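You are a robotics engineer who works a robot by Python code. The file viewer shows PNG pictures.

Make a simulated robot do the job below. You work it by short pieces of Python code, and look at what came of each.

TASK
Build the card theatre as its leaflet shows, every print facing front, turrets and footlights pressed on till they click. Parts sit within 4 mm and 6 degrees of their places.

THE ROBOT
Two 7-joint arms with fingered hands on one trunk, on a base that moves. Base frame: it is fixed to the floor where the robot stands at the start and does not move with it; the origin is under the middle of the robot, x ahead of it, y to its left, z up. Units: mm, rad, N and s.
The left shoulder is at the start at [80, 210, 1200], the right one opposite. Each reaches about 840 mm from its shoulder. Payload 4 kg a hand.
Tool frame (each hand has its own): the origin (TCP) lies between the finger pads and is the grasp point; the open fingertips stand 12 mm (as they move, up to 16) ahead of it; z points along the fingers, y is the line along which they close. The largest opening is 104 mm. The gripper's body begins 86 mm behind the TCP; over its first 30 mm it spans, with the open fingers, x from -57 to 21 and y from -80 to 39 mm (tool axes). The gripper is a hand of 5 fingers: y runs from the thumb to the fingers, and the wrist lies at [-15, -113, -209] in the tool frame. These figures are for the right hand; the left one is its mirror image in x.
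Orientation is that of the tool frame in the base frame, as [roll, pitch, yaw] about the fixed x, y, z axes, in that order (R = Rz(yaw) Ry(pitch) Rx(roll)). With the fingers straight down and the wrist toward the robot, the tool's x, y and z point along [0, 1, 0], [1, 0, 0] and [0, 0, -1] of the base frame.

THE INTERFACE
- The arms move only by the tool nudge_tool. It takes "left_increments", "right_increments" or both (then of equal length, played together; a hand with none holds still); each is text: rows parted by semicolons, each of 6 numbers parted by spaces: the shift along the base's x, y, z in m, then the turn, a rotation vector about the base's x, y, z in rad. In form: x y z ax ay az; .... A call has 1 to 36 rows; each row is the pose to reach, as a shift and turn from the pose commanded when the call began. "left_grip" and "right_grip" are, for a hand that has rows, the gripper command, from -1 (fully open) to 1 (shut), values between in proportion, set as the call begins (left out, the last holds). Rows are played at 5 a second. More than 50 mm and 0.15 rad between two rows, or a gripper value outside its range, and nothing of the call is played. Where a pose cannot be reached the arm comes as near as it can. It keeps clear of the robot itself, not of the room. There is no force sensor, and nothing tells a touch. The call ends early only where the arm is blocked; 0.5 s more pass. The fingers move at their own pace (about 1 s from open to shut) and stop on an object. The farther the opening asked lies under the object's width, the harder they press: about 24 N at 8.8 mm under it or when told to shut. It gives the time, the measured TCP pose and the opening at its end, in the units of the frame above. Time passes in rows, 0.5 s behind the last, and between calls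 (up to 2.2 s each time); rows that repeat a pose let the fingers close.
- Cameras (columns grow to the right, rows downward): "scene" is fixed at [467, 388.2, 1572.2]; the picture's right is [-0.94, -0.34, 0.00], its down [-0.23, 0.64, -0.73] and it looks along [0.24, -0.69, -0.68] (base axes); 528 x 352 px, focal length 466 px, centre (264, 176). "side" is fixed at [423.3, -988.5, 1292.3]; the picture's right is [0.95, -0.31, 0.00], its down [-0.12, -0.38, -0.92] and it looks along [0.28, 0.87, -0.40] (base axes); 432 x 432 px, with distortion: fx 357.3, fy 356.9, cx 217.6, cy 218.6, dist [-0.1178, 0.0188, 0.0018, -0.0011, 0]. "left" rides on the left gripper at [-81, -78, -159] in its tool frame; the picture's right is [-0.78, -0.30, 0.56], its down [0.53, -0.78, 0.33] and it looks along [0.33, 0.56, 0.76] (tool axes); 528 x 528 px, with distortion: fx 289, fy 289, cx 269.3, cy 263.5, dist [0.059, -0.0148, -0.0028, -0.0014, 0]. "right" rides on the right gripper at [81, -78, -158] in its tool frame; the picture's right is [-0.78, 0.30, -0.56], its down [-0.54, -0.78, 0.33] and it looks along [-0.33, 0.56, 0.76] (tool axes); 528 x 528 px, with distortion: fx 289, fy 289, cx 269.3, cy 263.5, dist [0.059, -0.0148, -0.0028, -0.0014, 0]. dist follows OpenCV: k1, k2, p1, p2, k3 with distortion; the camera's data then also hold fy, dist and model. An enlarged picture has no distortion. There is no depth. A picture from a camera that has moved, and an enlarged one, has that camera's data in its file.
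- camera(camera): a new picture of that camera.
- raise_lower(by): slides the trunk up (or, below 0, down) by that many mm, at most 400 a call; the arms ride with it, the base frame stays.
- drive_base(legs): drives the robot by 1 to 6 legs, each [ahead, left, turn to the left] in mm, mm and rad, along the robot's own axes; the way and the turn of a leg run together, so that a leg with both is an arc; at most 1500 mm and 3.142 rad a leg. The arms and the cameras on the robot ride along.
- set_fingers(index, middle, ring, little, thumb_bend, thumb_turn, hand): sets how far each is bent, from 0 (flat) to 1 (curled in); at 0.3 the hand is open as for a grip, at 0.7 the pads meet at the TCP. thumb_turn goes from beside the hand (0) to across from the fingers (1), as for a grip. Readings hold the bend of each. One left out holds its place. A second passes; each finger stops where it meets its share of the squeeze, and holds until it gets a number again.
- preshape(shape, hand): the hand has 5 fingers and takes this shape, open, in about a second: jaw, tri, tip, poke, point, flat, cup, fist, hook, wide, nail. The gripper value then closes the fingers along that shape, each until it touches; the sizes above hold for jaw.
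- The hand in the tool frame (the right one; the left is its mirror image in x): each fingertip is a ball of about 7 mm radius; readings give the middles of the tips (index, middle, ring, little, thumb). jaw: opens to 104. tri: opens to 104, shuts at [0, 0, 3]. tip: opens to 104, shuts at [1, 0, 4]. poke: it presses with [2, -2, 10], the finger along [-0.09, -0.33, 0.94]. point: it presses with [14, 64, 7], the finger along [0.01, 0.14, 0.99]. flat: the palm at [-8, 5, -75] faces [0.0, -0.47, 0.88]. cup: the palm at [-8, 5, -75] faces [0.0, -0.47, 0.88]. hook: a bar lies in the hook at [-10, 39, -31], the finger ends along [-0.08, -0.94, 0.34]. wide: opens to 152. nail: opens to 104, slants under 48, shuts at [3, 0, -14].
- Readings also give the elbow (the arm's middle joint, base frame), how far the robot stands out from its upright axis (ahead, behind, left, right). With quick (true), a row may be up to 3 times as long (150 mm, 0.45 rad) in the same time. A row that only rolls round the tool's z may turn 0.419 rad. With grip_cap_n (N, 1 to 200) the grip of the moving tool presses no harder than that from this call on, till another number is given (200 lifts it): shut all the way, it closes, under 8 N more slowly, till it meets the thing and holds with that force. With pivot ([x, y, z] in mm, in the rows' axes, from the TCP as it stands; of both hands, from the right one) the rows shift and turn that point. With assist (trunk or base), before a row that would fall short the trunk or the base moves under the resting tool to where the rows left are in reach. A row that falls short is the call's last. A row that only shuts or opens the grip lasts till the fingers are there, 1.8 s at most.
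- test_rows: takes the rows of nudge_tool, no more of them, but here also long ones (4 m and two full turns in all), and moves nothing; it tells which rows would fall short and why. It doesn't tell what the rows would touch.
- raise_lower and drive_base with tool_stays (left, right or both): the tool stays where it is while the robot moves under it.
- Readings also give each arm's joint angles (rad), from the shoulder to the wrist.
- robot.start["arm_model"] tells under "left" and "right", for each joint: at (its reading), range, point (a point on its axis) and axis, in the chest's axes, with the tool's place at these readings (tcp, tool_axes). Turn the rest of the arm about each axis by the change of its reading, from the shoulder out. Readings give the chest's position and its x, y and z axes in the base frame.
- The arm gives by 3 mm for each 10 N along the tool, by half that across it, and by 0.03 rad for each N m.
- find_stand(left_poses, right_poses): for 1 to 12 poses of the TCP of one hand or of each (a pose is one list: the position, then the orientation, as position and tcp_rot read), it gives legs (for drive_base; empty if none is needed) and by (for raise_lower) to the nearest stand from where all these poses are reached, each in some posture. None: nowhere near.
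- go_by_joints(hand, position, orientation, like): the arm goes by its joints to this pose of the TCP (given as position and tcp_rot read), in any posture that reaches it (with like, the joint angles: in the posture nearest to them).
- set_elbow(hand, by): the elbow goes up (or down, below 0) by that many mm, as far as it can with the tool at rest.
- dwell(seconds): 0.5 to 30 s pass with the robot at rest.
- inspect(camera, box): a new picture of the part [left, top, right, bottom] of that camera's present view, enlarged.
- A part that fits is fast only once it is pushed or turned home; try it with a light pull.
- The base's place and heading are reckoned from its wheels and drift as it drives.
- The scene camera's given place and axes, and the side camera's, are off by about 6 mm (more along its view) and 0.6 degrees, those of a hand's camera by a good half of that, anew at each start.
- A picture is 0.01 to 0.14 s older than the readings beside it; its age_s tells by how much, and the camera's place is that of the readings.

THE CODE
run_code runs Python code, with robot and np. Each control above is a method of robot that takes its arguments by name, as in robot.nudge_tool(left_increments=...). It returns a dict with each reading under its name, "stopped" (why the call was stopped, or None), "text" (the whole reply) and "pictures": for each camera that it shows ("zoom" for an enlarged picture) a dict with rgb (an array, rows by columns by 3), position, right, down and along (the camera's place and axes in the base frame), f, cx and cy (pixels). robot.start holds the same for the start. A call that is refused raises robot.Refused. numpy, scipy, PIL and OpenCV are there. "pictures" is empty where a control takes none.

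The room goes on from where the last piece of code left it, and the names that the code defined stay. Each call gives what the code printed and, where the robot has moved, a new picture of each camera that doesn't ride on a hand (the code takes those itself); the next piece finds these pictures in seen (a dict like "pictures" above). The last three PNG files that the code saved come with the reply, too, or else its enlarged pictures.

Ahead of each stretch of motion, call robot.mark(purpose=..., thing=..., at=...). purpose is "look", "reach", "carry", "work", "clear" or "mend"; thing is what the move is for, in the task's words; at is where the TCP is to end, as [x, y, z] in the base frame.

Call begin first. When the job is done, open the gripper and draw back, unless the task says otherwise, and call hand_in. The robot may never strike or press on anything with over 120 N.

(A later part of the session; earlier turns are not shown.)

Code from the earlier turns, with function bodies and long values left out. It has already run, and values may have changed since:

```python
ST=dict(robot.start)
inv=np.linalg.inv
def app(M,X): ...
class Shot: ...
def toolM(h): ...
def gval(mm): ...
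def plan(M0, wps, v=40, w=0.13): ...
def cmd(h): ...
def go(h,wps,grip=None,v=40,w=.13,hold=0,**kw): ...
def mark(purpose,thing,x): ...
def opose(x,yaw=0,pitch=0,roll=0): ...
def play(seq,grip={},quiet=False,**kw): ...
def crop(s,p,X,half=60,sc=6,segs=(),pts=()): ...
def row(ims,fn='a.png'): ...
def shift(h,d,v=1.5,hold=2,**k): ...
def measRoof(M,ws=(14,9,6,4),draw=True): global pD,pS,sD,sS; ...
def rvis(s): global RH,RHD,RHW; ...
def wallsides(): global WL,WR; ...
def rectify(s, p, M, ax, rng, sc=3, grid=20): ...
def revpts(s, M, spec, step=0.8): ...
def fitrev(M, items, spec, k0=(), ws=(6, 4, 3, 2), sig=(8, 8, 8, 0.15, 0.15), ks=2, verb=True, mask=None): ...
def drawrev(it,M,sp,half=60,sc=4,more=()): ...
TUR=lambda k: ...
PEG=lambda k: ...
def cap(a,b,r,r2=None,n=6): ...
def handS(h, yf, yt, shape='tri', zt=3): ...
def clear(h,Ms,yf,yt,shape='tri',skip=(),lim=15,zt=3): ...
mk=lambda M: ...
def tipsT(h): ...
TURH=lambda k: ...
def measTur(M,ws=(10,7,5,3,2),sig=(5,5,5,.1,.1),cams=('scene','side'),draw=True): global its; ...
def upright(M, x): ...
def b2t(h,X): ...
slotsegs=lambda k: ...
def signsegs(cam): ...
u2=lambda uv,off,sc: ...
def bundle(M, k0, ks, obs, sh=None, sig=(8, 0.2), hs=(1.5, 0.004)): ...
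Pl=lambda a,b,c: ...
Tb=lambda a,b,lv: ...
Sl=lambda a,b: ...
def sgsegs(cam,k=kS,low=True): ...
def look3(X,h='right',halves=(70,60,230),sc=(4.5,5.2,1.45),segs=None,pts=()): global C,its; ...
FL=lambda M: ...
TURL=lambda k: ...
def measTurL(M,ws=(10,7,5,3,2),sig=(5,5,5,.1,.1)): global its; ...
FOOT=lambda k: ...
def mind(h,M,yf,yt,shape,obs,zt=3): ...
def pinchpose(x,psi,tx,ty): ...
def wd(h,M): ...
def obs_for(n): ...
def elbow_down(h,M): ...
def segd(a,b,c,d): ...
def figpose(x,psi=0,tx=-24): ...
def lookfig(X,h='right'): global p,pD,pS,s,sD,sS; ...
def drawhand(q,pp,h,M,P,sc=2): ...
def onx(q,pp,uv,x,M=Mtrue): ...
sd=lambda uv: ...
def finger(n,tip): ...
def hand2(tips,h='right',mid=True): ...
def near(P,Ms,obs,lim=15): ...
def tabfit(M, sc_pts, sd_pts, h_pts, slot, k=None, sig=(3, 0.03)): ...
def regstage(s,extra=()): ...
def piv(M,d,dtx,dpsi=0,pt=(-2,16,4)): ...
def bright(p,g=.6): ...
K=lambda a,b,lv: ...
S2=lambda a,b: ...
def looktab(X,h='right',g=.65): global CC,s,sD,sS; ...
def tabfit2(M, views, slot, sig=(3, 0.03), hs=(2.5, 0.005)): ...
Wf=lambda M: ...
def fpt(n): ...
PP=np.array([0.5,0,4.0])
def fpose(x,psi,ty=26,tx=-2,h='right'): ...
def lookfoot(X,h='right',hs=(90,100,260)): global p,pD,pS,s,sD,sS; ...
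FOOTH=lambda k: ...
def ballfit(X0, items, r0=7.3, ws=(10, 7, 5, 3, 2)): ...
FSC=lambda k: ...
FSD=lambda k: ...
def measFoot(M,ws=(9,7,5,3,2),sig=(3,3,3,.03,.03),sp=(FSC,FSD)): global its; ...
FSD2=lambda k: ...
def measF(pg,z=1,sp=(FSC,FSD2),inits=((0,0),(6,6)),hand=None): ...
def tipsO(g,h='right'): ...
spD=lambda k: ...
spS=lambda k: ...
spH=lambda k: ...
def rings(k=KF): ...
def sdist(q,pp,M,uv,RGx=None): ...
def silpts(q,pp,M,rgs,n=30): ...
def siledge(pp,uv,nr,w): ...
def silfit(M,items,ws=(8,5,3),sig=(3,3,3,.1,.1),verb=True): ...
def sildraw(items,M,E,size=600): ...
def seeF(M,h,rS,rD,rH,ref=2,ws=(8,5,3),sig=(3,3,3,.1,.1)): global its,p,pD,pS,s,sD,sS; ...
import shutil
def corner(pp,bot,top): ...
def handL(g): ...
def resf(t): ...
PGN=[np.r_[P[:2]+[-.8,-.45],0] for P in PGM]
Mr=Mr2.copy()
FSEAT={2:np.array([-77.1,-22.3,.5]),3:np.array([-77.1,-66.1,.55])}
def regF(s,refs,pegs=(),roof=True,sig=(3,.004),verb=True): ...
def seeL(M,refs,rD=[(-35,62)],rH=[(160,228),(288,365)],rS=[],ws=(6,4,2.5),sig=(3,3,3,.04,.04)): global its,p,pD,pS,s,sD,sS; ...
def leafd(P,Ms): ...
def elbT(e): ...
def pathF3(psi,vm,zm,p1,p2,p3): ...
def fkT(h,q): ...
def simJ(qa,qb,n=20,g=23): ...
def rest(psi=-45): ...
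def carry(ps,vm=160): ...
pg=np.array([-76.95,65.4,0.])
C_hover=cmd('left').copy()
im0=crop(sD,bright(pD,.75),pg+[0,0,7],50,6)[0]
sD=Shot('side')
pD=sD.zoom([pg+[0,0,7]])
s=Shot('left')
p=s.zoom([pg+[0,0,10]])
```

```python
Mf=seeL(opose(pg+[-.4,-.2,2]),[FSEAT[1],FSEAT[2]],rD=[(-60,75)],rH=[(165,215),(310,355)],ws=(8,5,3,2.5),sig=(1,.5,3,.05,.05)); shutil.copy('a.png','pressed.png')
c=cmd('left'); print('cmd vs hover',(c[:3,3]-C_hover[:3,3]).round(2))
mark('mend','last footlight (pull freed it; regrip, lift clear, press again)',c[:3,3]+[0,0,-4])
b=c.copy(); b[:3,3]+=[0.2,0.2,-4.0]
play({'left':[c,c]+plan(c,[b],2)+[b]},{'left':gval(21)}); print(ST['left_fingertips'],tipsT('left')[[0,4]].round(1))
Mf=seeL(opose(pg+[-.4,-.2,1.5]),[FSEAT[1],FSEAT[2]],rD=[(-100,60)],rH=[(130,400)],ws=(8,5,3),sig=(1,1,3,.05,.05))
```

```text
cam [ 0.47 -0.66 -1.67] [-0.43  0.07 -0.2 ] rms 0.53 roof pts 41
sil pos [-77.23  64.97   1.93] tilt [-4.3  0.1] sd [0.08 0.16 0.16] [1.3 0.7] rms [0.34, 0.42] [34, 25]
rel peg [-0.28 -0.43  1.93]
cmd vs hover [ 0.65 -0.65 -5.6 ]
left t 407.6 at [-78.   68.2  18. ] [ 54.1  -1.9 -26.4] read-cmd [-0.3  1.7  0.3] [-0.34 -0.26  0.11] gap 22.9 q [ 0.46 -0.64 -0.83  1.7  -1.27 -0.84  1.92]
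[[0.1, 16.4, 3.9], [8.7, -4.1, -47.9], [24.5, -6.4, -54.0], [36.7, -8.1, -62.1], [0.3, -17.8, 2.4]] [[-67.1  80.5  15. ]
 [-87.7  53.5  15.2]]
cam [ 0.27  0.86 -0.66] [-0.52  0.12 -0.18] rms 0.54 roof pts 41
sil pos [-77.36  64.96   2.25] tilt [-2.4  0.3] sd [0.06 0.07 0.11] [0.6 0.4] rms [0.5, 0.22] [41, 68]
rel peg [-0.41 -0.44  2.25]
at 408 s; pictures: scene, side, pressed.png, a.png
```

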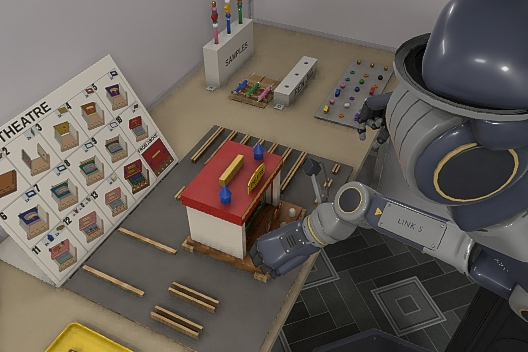

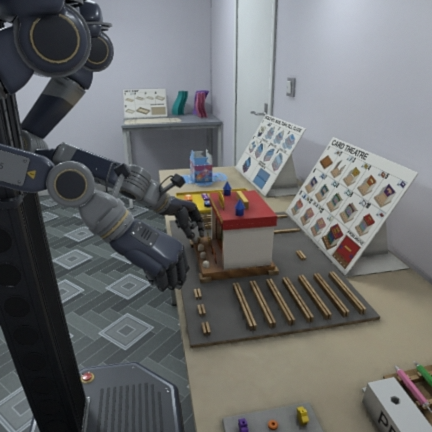

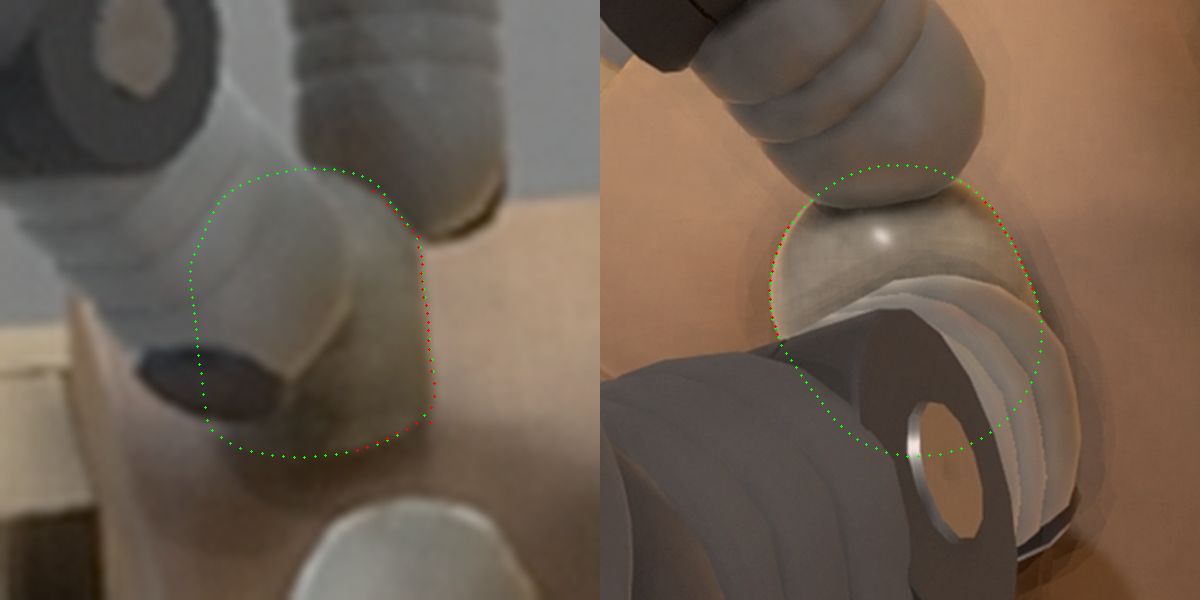

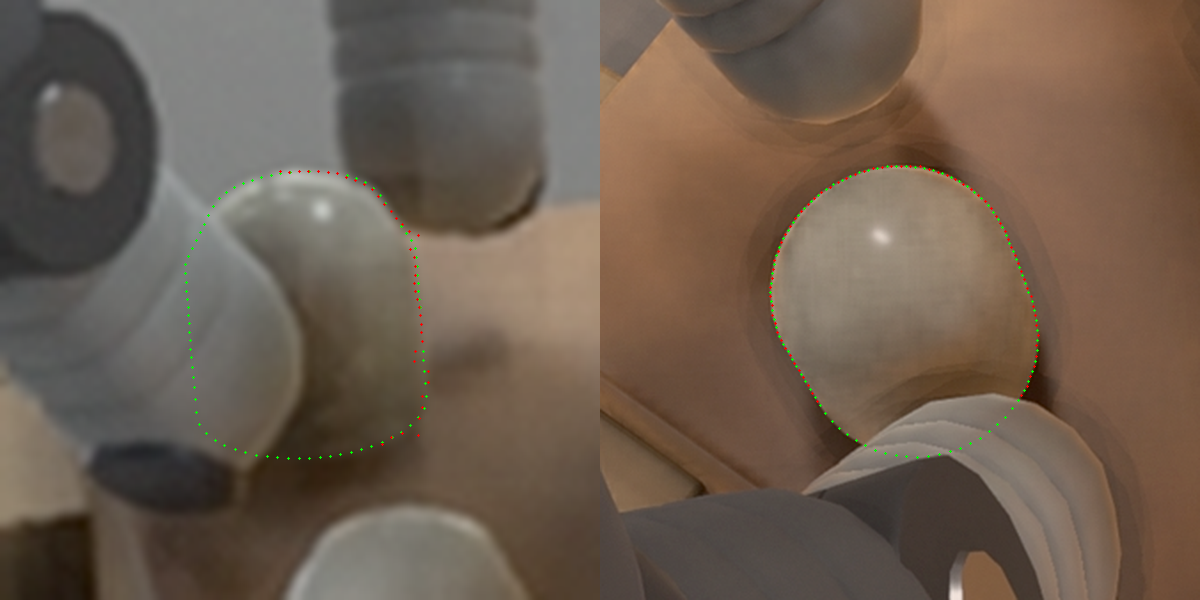

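```python
def handz(refs):
    s=Shot('left'); regF(s,refs,verb=False); return s
shift('left',[0.2,-0.3,-2.2],v=2.2,hold=0,quiet=True)
play({'left':[cmd('left')]},{'left':1},grip_cap_n=12); print(ST['left_fingertips'])
Mf=seeL(opose(pg+[-.4,-.4,2.2]),[FSEAT[1],FSEAT[2]],rD=[(-85,60)],rH=[(160,222),(300,365)],ws=(8,5,3),sig=(1,.5,3,.05,.05)); shutil.copy('a.png','pressed.png')
sD0,pD0=sD,pD; im0=crop(sD,bright(pD,.75),pg+[0,0,7],50,6)[0]; tz0=app(s.M@inv(Shot('left').M)@toolM('left'),PP*[-1,1,1]); C0=cmd('left')
shift('left',[0,0,4.2],v=2.1,hold=1); print(ST['left_fingertips'])
Mf=seeL(opose(pg+[-.4,-.4,3.5]),[FSEAT[1],FSEAT[2]],rD=[(-60,75)],rH=[(160,222),(300,365)],ws=(10,6,3),sig=(1,.5,3,.05,.05))
tz1=app(s.M@inv(Shot('left').M)@toolM('left'),PP*[-1,1,1]); print('pinch true',tz0.round(2),tz1.round(2))
row([im0,crop(sD,bright(pD,.75),pg+[0,0,7],50,6)[0]],'b.png')
```

```text
left t 410.0 at [-78.8  67.8  14.7] [ 54.2  -1.9 -26.3] read-cmd [-1.3  1.6 -0.8] [-0.28 -0.17  0.17] gap 11.6 q [ 0.46 -0.64 -0.82  1.69 -1.28 -0.84  1.93]
[[-1.2, 10.6, 3.3], [8.9, -3.3, -52.5], [24.5, -6.5, -61.2], [36.8, -8.5, -66.7], [0.2, -13.4, 3.5]]
cam [ 0.43 -0.4  -0.59] [ 0.02 -0.09 -0.25] rms 0.59 roof pts 40
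sil pos [-77.35  64.86   2.05] tilt [-1.8  0.8] sd [0.1  0.15 0.12] [1.1 0.7] rms [0.26, 0.22] [37, 33]
rel peg [-0.4  -0.54  2.05]
left t 411.3 at [-78.5  67.2  20.4] [ 54.2  -2.1 -26.4] read-cmd [-1.   1.   0.7] [-0.15 -0.34  0.16] gap 12.2 q [ 0.46 -0.64 -0.83  1.71 -1.27 -0.84  1.92]
[[-1.2, 10.6, 3.3], [9.0, -2.1, -58.1], [25.5, -5.1, -66.5], [37.1, -6.3, -70.0], [-0.3, -12.9, 2.4]]
cam [ 0.46  0.16 -0.28] [-0.56  0.05 -0.35] rms 0.52 roof pts 41
sil pos [-77.19  65.11   7.61] tilt [-3.  -0.3] sd [0.1  0.14 0.14] [1.  0.7] rms [0.55, 0.98] [34, 33]
rel peg [-0.24 -0.29  7.61]
pinch true [-76.49  66.34  10.84] [-77.32  64.96  16.  ]
at 411 s; pictures: scene, side, pressed.png, a.png, b.png
```

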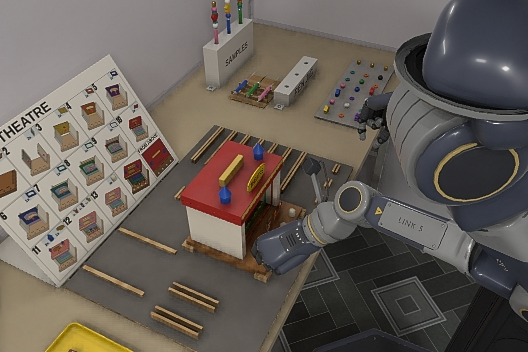

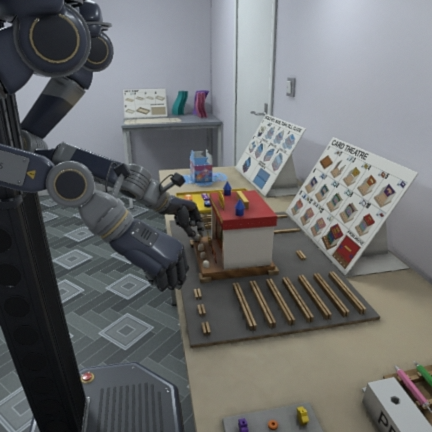

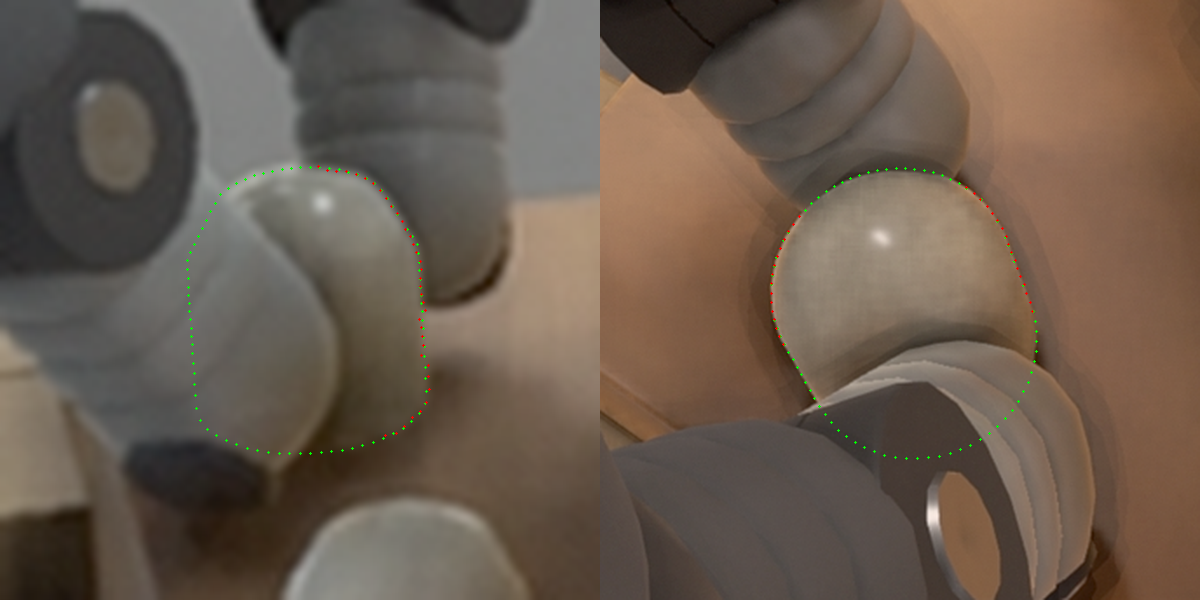

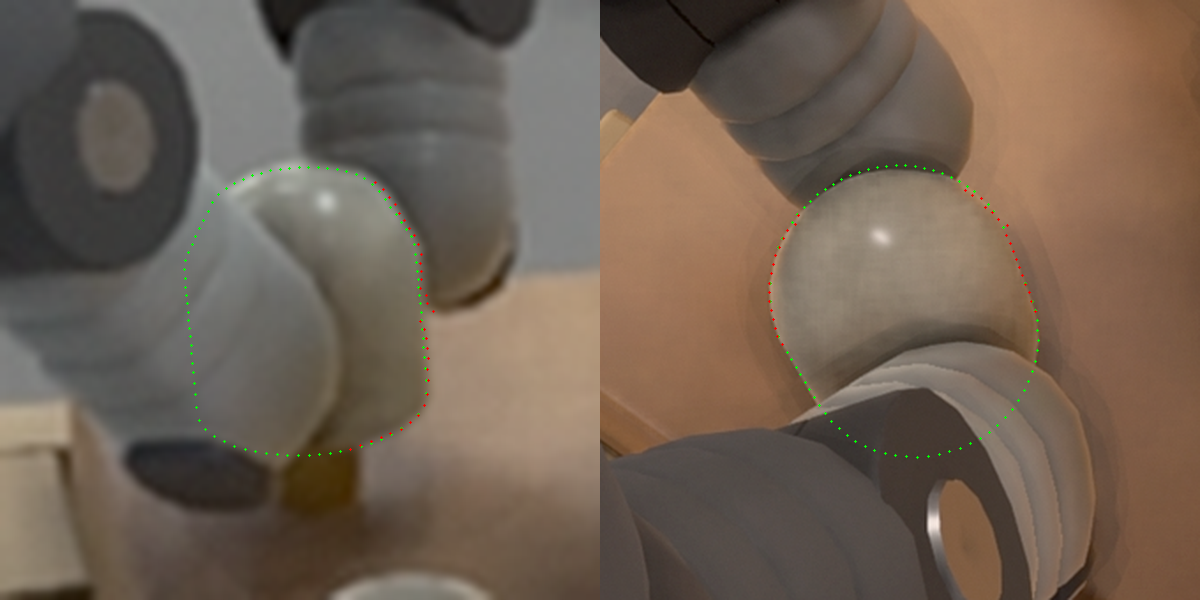

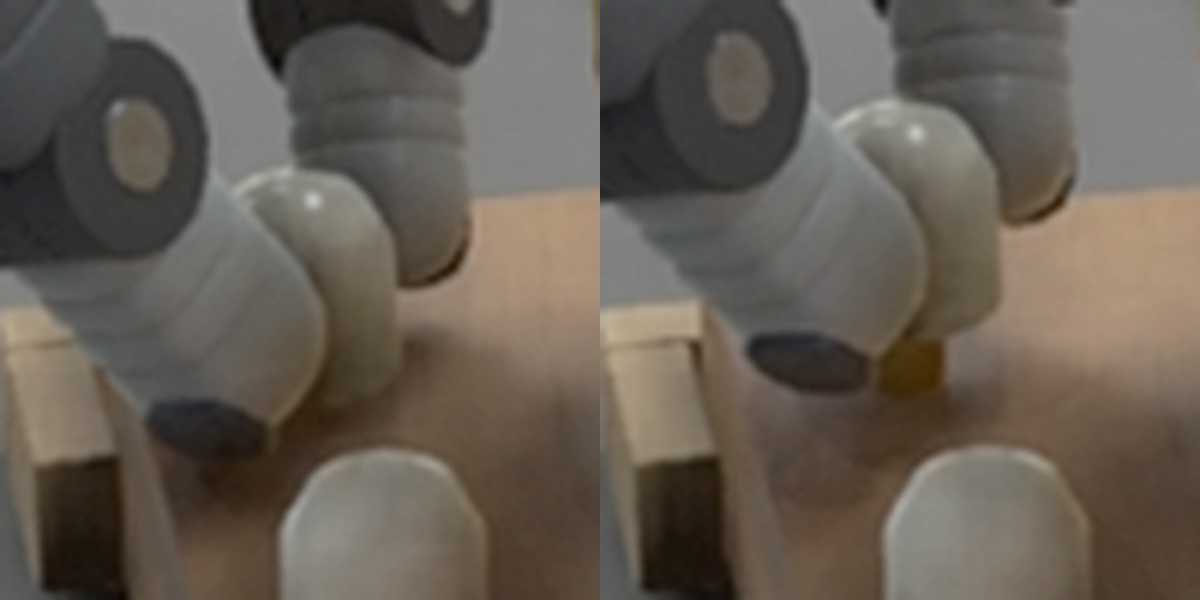

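```python
shift('left',[0,0,4.5],v=4.5,hold=1); print(ST['left_fingertips'])
sD=Shot('side'); pD=sD.zoom([pg+[0,0,7]])
P0,_=fitrev(opose(pg),[(sD,pD)],lambda k:[('s',2.85,0,2.85,4,6),('f',2.85,0,70,8)],ws=(4,3,2),sig=(2,.02,2,.001,.001))
pD3=sD.zoom([PGN[2]+[0,0,7]],mn=90)
for n,rg in ((1,[(190,350)]),(2,[(190,350)]),(3,[(0,356)])):
    M,E=silfit(opose(FSEAT[n]),[(sD,sD.zoom([FSEAT[n]+[0,0,7]]),rg,1)],ws=(5,3),sig=(2,.02,2,.001,.001))
Mr2=measRoof(Mr,ws=(6,4,3),draw=False)
Mf=seeL(opose(pg+[-.3,-.3,12]),[FSEAT[1],FSEAT[2]],rD=[(-95,80)],ws=(8,5,3,2.5))
```

```text
left t 412.0 at [-77.6  67.8  23.2] [ 54.1  -1.8 -26.4] read-cmd [-0.1  1.6 -1. ] [-0.39 -0.23  0.09] gap 12.2 q [ 0.46 -0.64 -0.83  1.72 -1.26 -0.85  1.9 ]
[[-1.2, 10.6, 3.3], [9.0, -2.1, -58.1], [25.5, -5.1, -66.5], [37.1, -6.3, -70.0], [-0.3, -12.9, 2.4]]
rev ['side 18/20'] pos [-76.74  65.4    0.61] axis deg [-0. -0.] k [] sd [0.1  0.02 0.18]
sil pos [-77.09  21.3    0.84] tilt [-0. -0.] sd [0.06 0.02 0.07] [0.1 0.1] rms [0.15] [41]
sil pos [-77.37 -22.3    1.04] tilt [-0.  0.] sd [0.06 0.02 0.07] [0.1 0.1] rms [0.14] [41]
sil pos [-77.52 -66.1    1.11] tilt [-0.  0.] sd [0.04 0.02 0.05] [0.1 0.1] rms [0.43] [90]
fit ['scene 325/361', 'side 325/360'] [] pos [ 22.4    0.73 131.15] zyx [-0.14  0.17  0.04]
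cam [ 0.64  1.03 -0.89] [-0.52  0.04 -0.31] rms 0.51 roof pts 42
sil pos [-77.68  64.74  11.31] tilt [-1.4 -0.4] sd [0.07 0.13 0.11] [0.8 0.3] rms [0.53, 0.99] [44, 38]
rel peg [-0.73 -0.66 11.31]
at 412 s; pictures: scene, side, a.png
```

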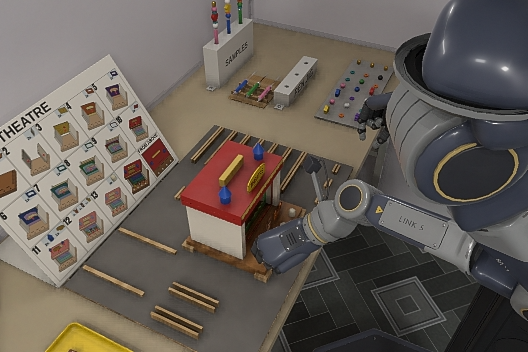

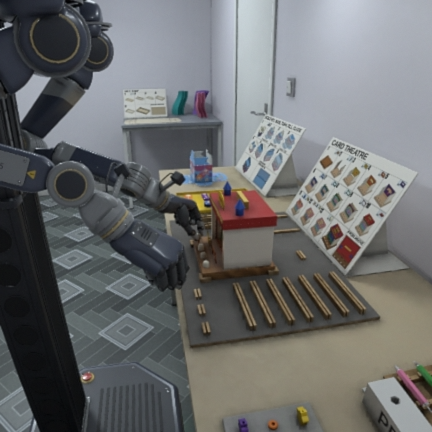

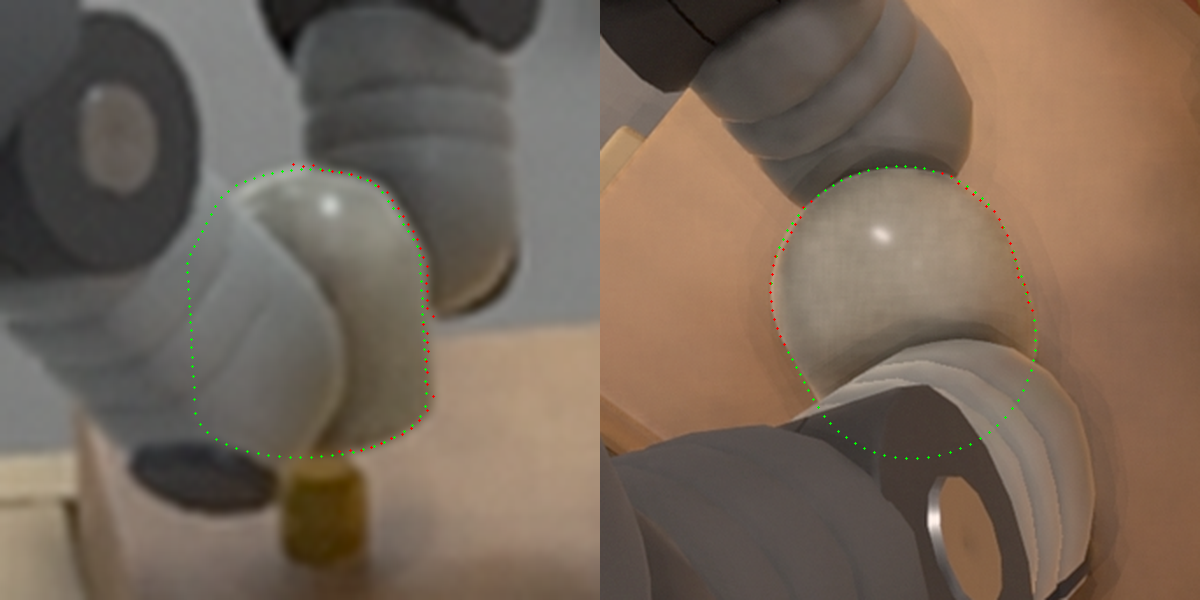

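```python
pg=np.array([-76.9,65.2,0.]); C_hover=cmd('left').copy()
mark('work','last footlight (press onto its peg again)',C_hover[:3,3]+[.6,.3,-11])
a=C_hover.copy(); a[:3,3]+=[.55,.35,-3]; b=C_hover.copy(); b[:3,3]+=[.55,.35,-7]; d=C_hover.copy(); d[:3,3]+=[.4,.3,-11.8]
go('left',[(a,3),(b,2.5),(d,2.4)],hold=1); print(ST['left_fingertips'])
Mf=seeL(opose(pg+[0,0,2]),[FSEAT[1],FSEAT[2]],rD=[(-90,55)],ws=(8,5,3,2.5))
```

```text
left t 413.5 at [-75.6  67.5  14.5] [ 54.1  -2.1 -26.4] read-cmd [1.4 1.  2.1] [-0.14 -0.42  0.12] gap 11.5 q [ 0.46 -0.63 -0.82  1.69 -1.28 -0.84  1.94]
[[-1.0, 11.3, 3.2], [9.0, -2.1, -58.1], [25.2, -4.1, -64.7], [37.1, -6.3, -70.0], [-1.6, -12.9, 3.1]]
cam [-0.39 -0.82 -0.82] [-0.37  0.12 -0.38] rms 0.58 roof pts 40
sil pos [-77.    65.18   3.64] tilt [ 1.  -3.8] sd [0.13 0.25 0.15] [1.5 0.9] rms [0.79, 0.48] [37, 38]
rel peg [-0.1  -0.02  3.64]
at 414 s; pictures: scene, side, a.png
```

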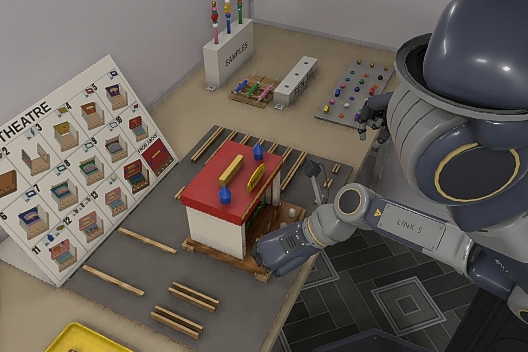

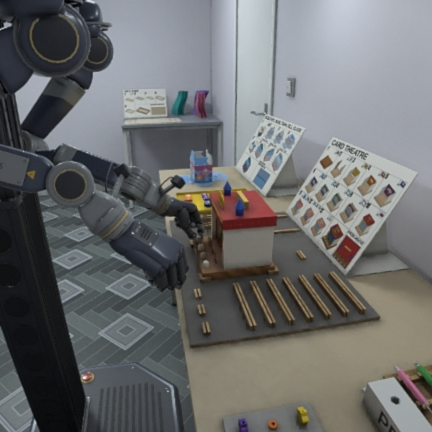

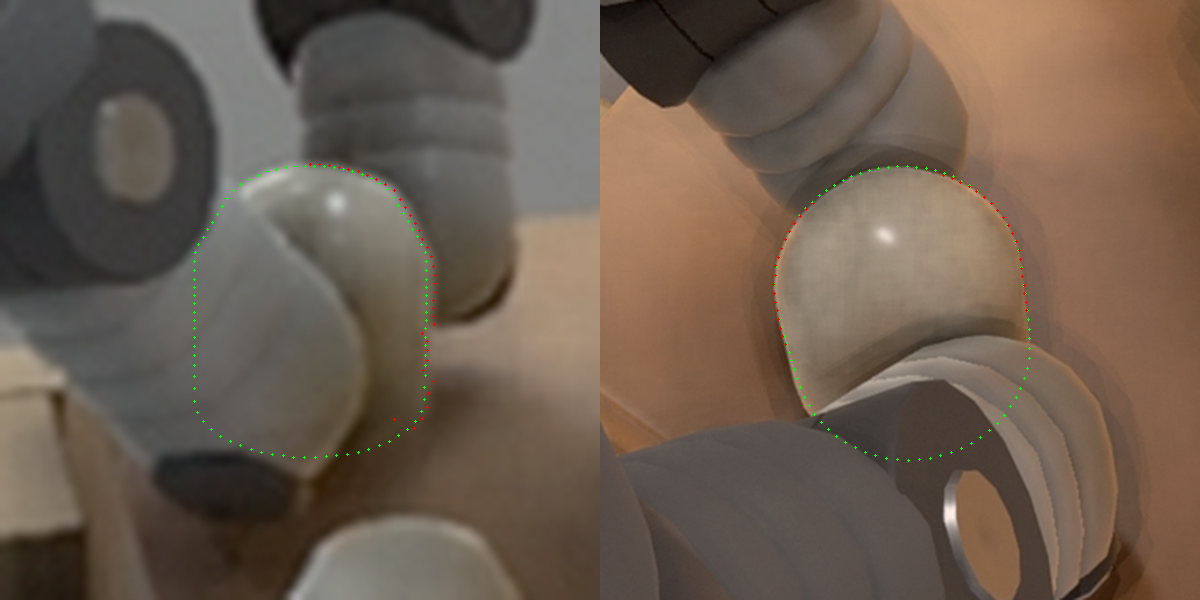

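```python
shift('left',[-0.5,0.4,-1.8],v=1.8,hold=1,quiet=True)
c=cmd('left'); a=C_hover.copy(); a[:3,3]+=[0,.6,-9.6]; b=C_hover.copy(); b[:3,3]+=[-1.1,1.5,-5.6]
play({'left':[a,a,a]+plan(a,[b],2.3)+[b]},{'left':gval(20)}); print(ST['left_fingertips'],tipsT('left')[[0,4]].round(1))
Mf=seeL(opose(pg+[-.2,-.2,2.2]),[FSEAT[1],FSEAT[2]],rD=[(-100,60)],rH=[(130,390)],ws=(8,5,3),sig=(1,1,3,.05,.05))
print('pinch true',(app(s.M@inv(Shot('left').M)@toolM('left'),PP*[-1,1,1])-Mf[:3,3]).round(2))
```

```text
left t 416.4 at [-79.1  69.6  17.7] [ 54.2  -1.9 -26.4] read-cmd [-0.5  1.9 -0.9] [-0.27 -0.25  0.14] gap 19.8 q [ 0.45 -0.64 -0.82  1.7  -1.27 -0.84  1.92]
[[0.4, 16.6, 4.1], [8.1, -3.8, -48.9], [24.5, -6.7, -58.8], [35.9, -8.6, -63.9], [-0.6, -18.0, 3.5]] [[-68.2  82.2  14.5]
 [-87.8  54.   14.3]]
cam [-1.12 -1.22 -0.77] [-0.43  0.02 -0.33] rms 0.57 roof pts 40
sil pos [-77.48  64.89   2.5 ] tilt [3.3 0.3] sd [0.07 0.08 0.13] [0.4 0.4] rms [0.98, 0.34] [41, 66]
rel peg [-0.58 -0.31  2.5 ]
pinch true [-1.76  1.32 10.51]
at 416 s; pictures: scene, side, a.png
```

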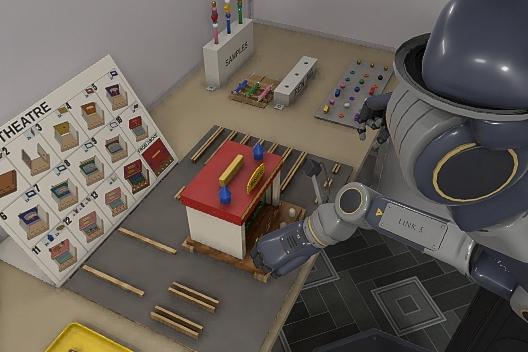

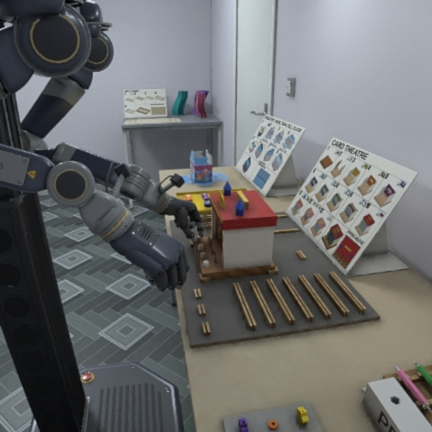

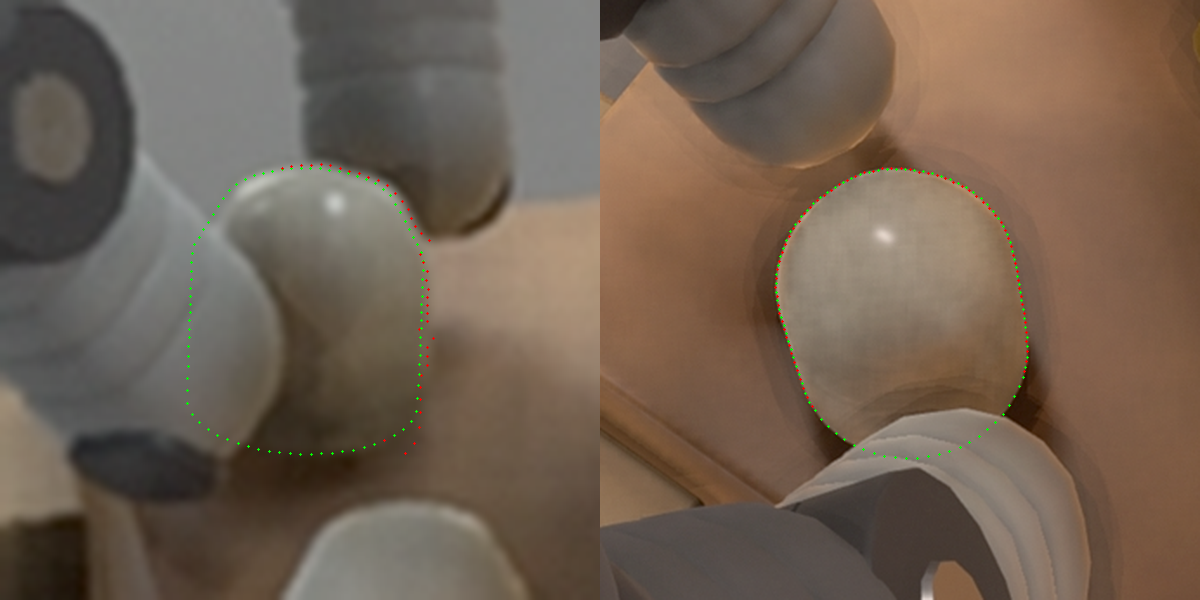

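```python
a=cmd('left'); a[:3,3]+=[0.1,-0.3,1.0]
play({'left':[a]},{'left':1},grip_cap_n=18); print(ST['left_fingertips'])
C1=cmd('left')
shift('left',[-0.5,-0.1,-6],v=2,hold=1); print(ST['left_fingertips'])
Mf=seeL(opose(pg+[-.3,-.2,0.8]),[FSEAT[1],FSEAT[2]],rD=[(-75,-25),(-5,45)],rH=[(160,222),(300,360)],ws=(8,5,3,2.5),sig=(.5,.4,3,.08,.08))
```

```text
left t 417.1 at [-78.   68.2  19.7] [ 54.4  -2.  -26.4] read-cmd [0.5 0.8 0.1] [-0.22 -0.35  0.36] gap 6.9 q [ 0.45 -0.64 -0.82  1.71 -1.27 -0.84  1.92]
[[-0.7, 12.1, 5.3], [9.5, -3.8, -47.2], [25.3, -7.3, -56.0], [35.2, -8.0, -61.4], [0.2, -14.1, 3.2]]
left t 418.5 at [-78.4  68.4  17.5] [ 54.   -2.  -26.8] read-cmd [0.5 1.1 3.9] [-0.43 -0.63  0.02] gap 8.1 q [ 0.44 -0.64 -0.81  1.7  -1.28 -0.83  1.93]
[[-2.6, 9.4, 4.3], [9.8, -3.6, -58.5], [24.7, -6.1, -64.1], [37.2, -6.3, -69.7], [-0.2, -11.6, 1.7]]
cam [-0.21 -1.17  0.08] [-0.55  0.02 -0.35] rms 0.57 roof pts 40
sil pos [-77.34  64.87   0.62] tilt [-0.4 -0. ] sd [0.13 0.17 0.18] [1.2 0.9] rms [0.52, 0.53] [26, 32]
rel peg [-0.44 -0.33  0.62]
at 419 s; pictures: scene, side, a.png
```

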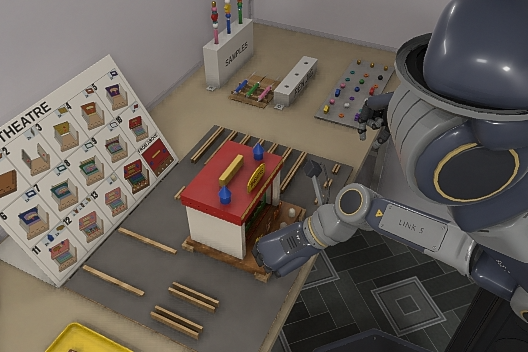

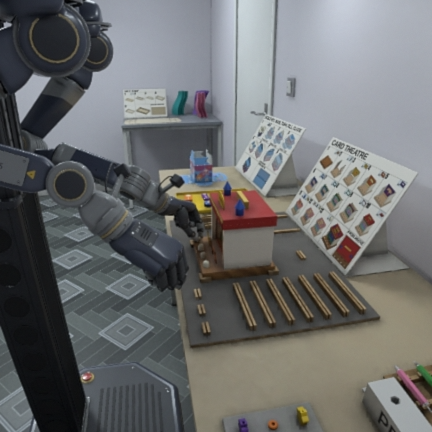

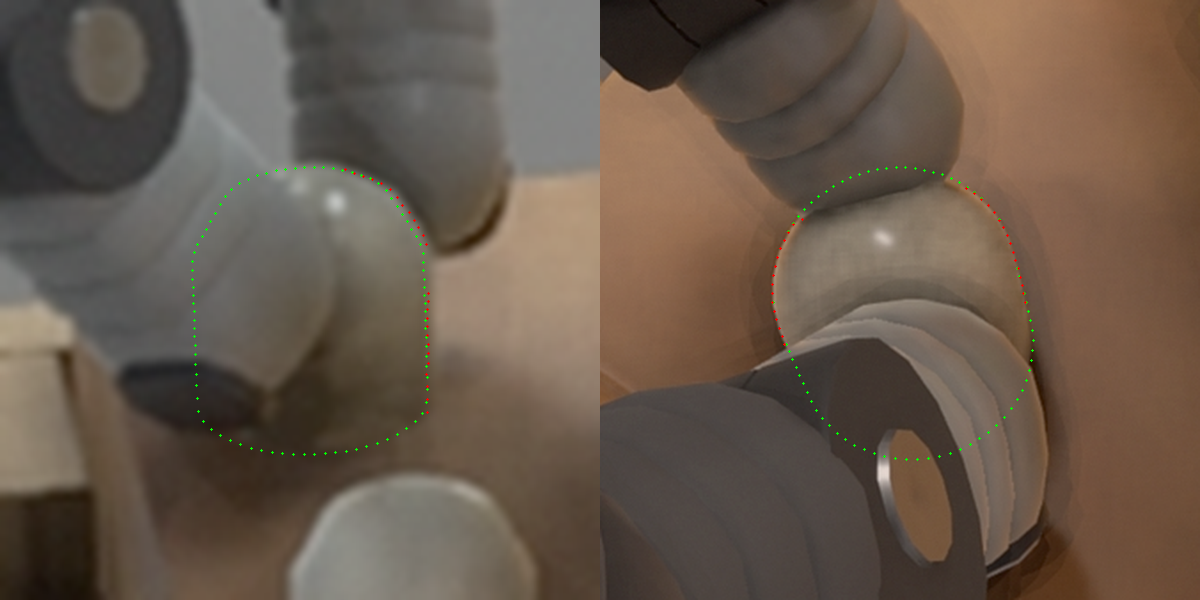

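```python
shift('left',[-0.3,-0.1,-3.5],v=1.75,hold=2); print(ST['left_fingertips'])
Mf=seeL(opose(pg+[-.3,-.2,0.3]),[FSEAT[1],FSEAT[2]],rD=[(-75,-25),(-5,45)],rH=[(160,222),(300,360)],ws=(5,3,2.5),sig=(.5,.4,3,.08,.08))
```

```text
left t 419.8 at [-77.8  70.8  15.8] [ 54.2  -2.2 -26.8] read-cmd [1.4 3.6 5.7] [-0.26 -0.75  0.18] gap 8.5 q [ 0.44 -0.64 -0.81  1.7  -1.28 -0.83  1.94]
[[-2.6, 9.4, 4.3], [8.8, -1.6, -58.7], [25.5, -4.8, -65.6], [37.2, -6.3, -69.7], [-1.1, -10.8, 2.1]]
cam [-0.63 -1.3  -0.7 ] [-0.52  0.06 -0.35] rms 0.57 roof pts 40
sil pos [-76.86  65.27   0.66] tilt [-3.2 -3.2] sd [0.15 0.18 0.22] [1.3 1.1] rms [0.71, 0.59] [26, 32]
rel peg [0.04 0.07 0.66]
at 420 s; pictures: scene, side, a.png
```

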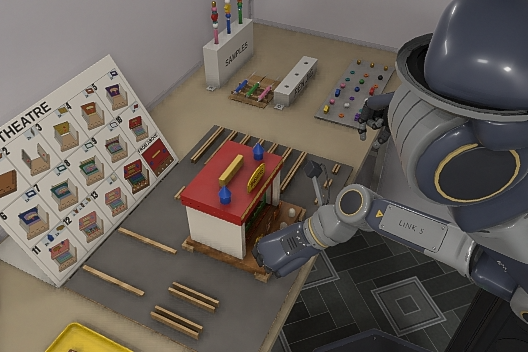

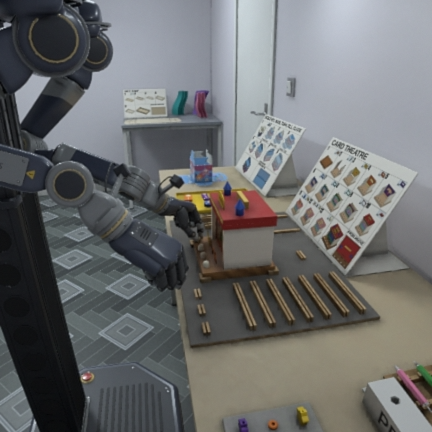

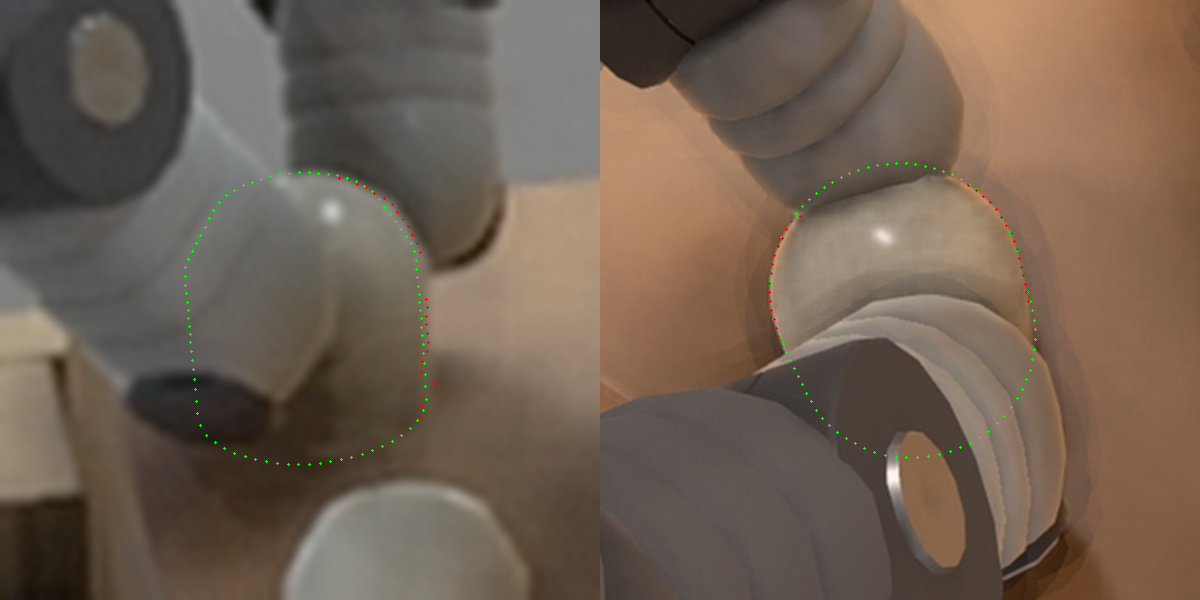

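```python
mark('work','last footlight (light pull to check the click)',C1[:3,3]+[0.5,-.4,-1.5])
a=C1.copy(); a[:3,3]+=[0,0,-3.2]; go('left',[a],v=3.2,quiet=True)
b=C1.copy(); b[:3,3]+=[0.5,-.3,-5.0]
play({'left':[a,a,b,b]},{'left':gval(20)}); print(ST['left_fingertips'])
Mf=seeL(opose(pg+[-.2,-.2,.5]),[FSEAT[1],FSEAT[2]],rD=[(-100,60)],rH=[(130,390)],ws=(8,5,3),sig=(1,1,3,.05,.05))
print('pinch true',(app(s.M@inv(Shot('left').M)@toolM('left'),PP*[-1,1,1])-pg).round(2))
```

```text
left t 422.6 at [-77.4  68.6  15.2] [ 54.3  -1.9 -26.4] read-cmd [0.6 1.5 0.6] [-0.27 -0.25  0.25] gap 18.2 q [ 0.45 -0.63 -0.82  1.7  -1.27 -0.84  1.92]
[[-1.3, 17.1, 4.0], [8.5, -4.1, -47.4], [24.0, -6.2, -55.3], [36.2, -7.4, -61.6], [0.1, -17.6, 2.8]]
cam [-0.28 -0.32 -1.09] [-0.54  0.01 -0.2 ] rms 0.54 roof pts 40
sil pos [-77.12  65.07   0.93] tilt [-0.5 -1.2] sd [0.08 0.09 0.12] [0.7 0.5] rms [0.61, 0.34] [41, 66]
rel peg [-0.22 -0.13  0.93]
pinch true [-0.55  0.6  10.11]
at 423 s; pictures: scene, side, a.png
```

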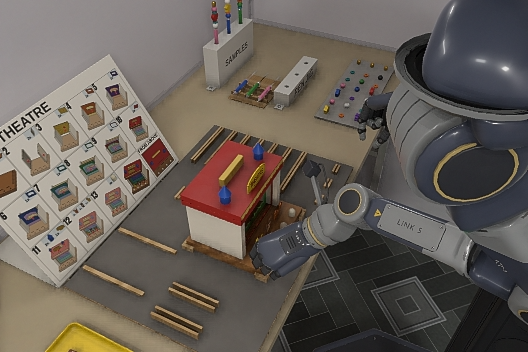

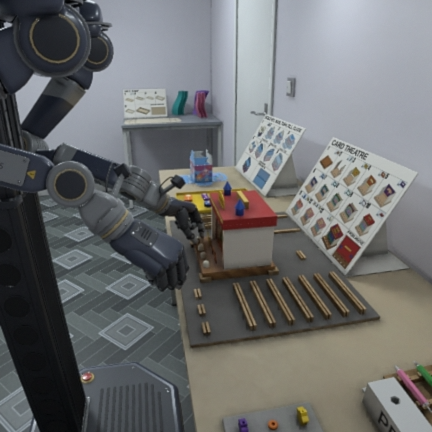

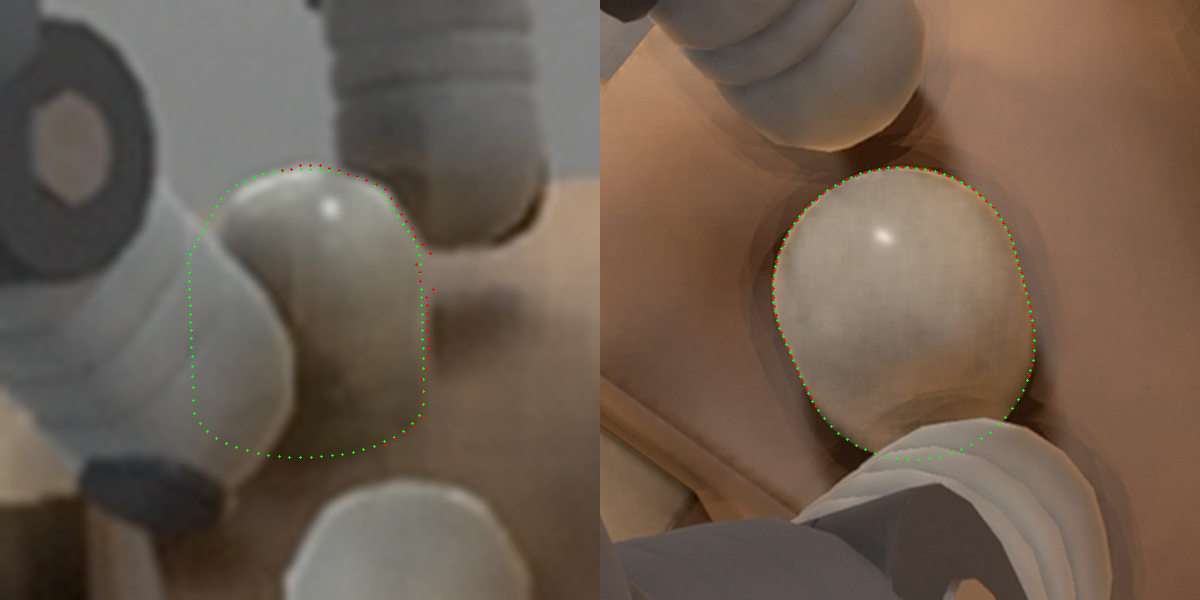

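```python
a=cmd('left'); a[:3,3]+=[0,0,-1.1]
play({'left':[a]},{},quiet=True)
play({'left':[a]},{'left':1},grip_cap_n=14); print(ST['left_fingertips'])
Xv=pg+[0,-10,5]
sD=Shot('side'); pDa=sD.zoom([Xv]); im0=crop(sD,bright(pDa,.75),Xv,70,4.3)[0]
shift('left',[0,0,2.8],v=2.8,hold=1); print(ST['left_fingertips'])
sD=Shot('side'); pDb=sD.zoom([Xv]); s=Shot('left'); p=s.zoom([pg+[0,0,10]])
row([im0,crop(sD,bright(pDb,.75),Xv,70,4.3)[0],crop(s,bright(p,.8),pg+[0,0,10],200,1.5)[0]],'b.png')
```

```text
left t 425.3 at [-77.   67.1  15.1] [ 54.1  -1.9 -26.4] read-cmd [1.  0.  1.6] [-0.34 -0.26  0.11] gap 7.1 q [ 0.45 -0.63 -0.82  1.69 -1.27 -0.84  1.93]
[[-4.7, 9.8, 5.7], [8.2, -3.1, -53.0], [24.6, -6.8, -60.1], [35.8, -7.6, -65.1], [1.5, -11.8, 1.4]]
left t 426.3 at [-77.9  68.2  16.5] [ 54.   -1.8 -26.3] read-cmd [0.1 1.1 0.2] [-0.32 -0.14  0.03] gap 7.0 q [ 0.45 -0.63 -0.82  1.7  -1.27 -0.84  1.92]
[[-4.1, 10.0, 5.3], [7.0, -1.9, -59.2], [24.5, -4.8, -64.7], [37.0, -6.3, -69.2], [-0.1, -12.6, 3.7]]
at 426 s; pictures: scene, side, b.png
```

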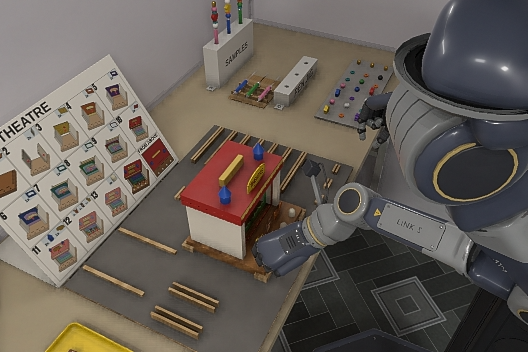

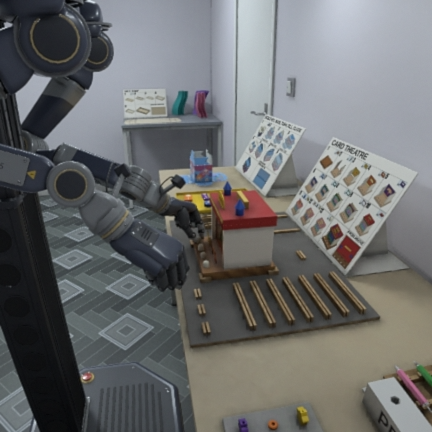

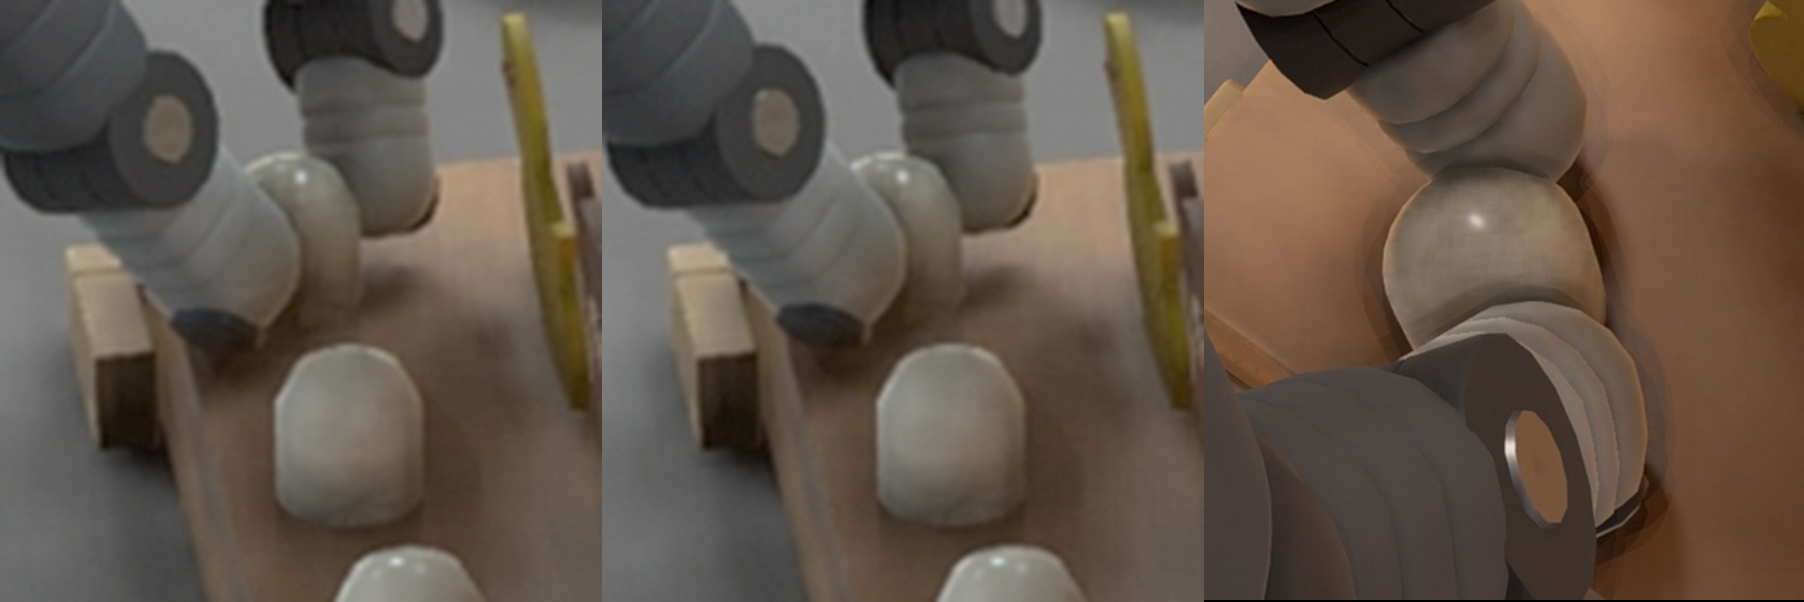

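```python
shift('left',[0,0,2.5],v=2.5,hold=1); print(ST['left_fingertips'])
sD=Shot('side'); pDc=sD.zoom([Xv]); s=Shot('left'); p=s.zoom([pg+[0,0,10]])
row([crop(sD,bright(pDb,.75),Xv,70,4.3)[0],crop(sD,bright(pDc,.75),Xv,70,4.3)[0],crop(s,bright(p,.8),pg+[0,0,10],200,1.5)[0]],'b.png')
```

```text
left t 426.8 at [-76.9  69.9  16.8] [ 54.2  -2.  -26.1] read-cmd [ 1.   2.8 -2. ] [-0.09 -0.09  0.16] gap 6.4 q [ 0.45 -0.64 -0.82  1.7  -1.27 -0.84  1.92]
[[-3.3, 10.0, 4.2], [7.0, -1.9, -59.2], [24.9, -4.2, -66.3], [37.4, -4.6, -71.3], [-2.0, -11.8, 3.6]]
at 427 s; pictures: scene, side, b.png
```

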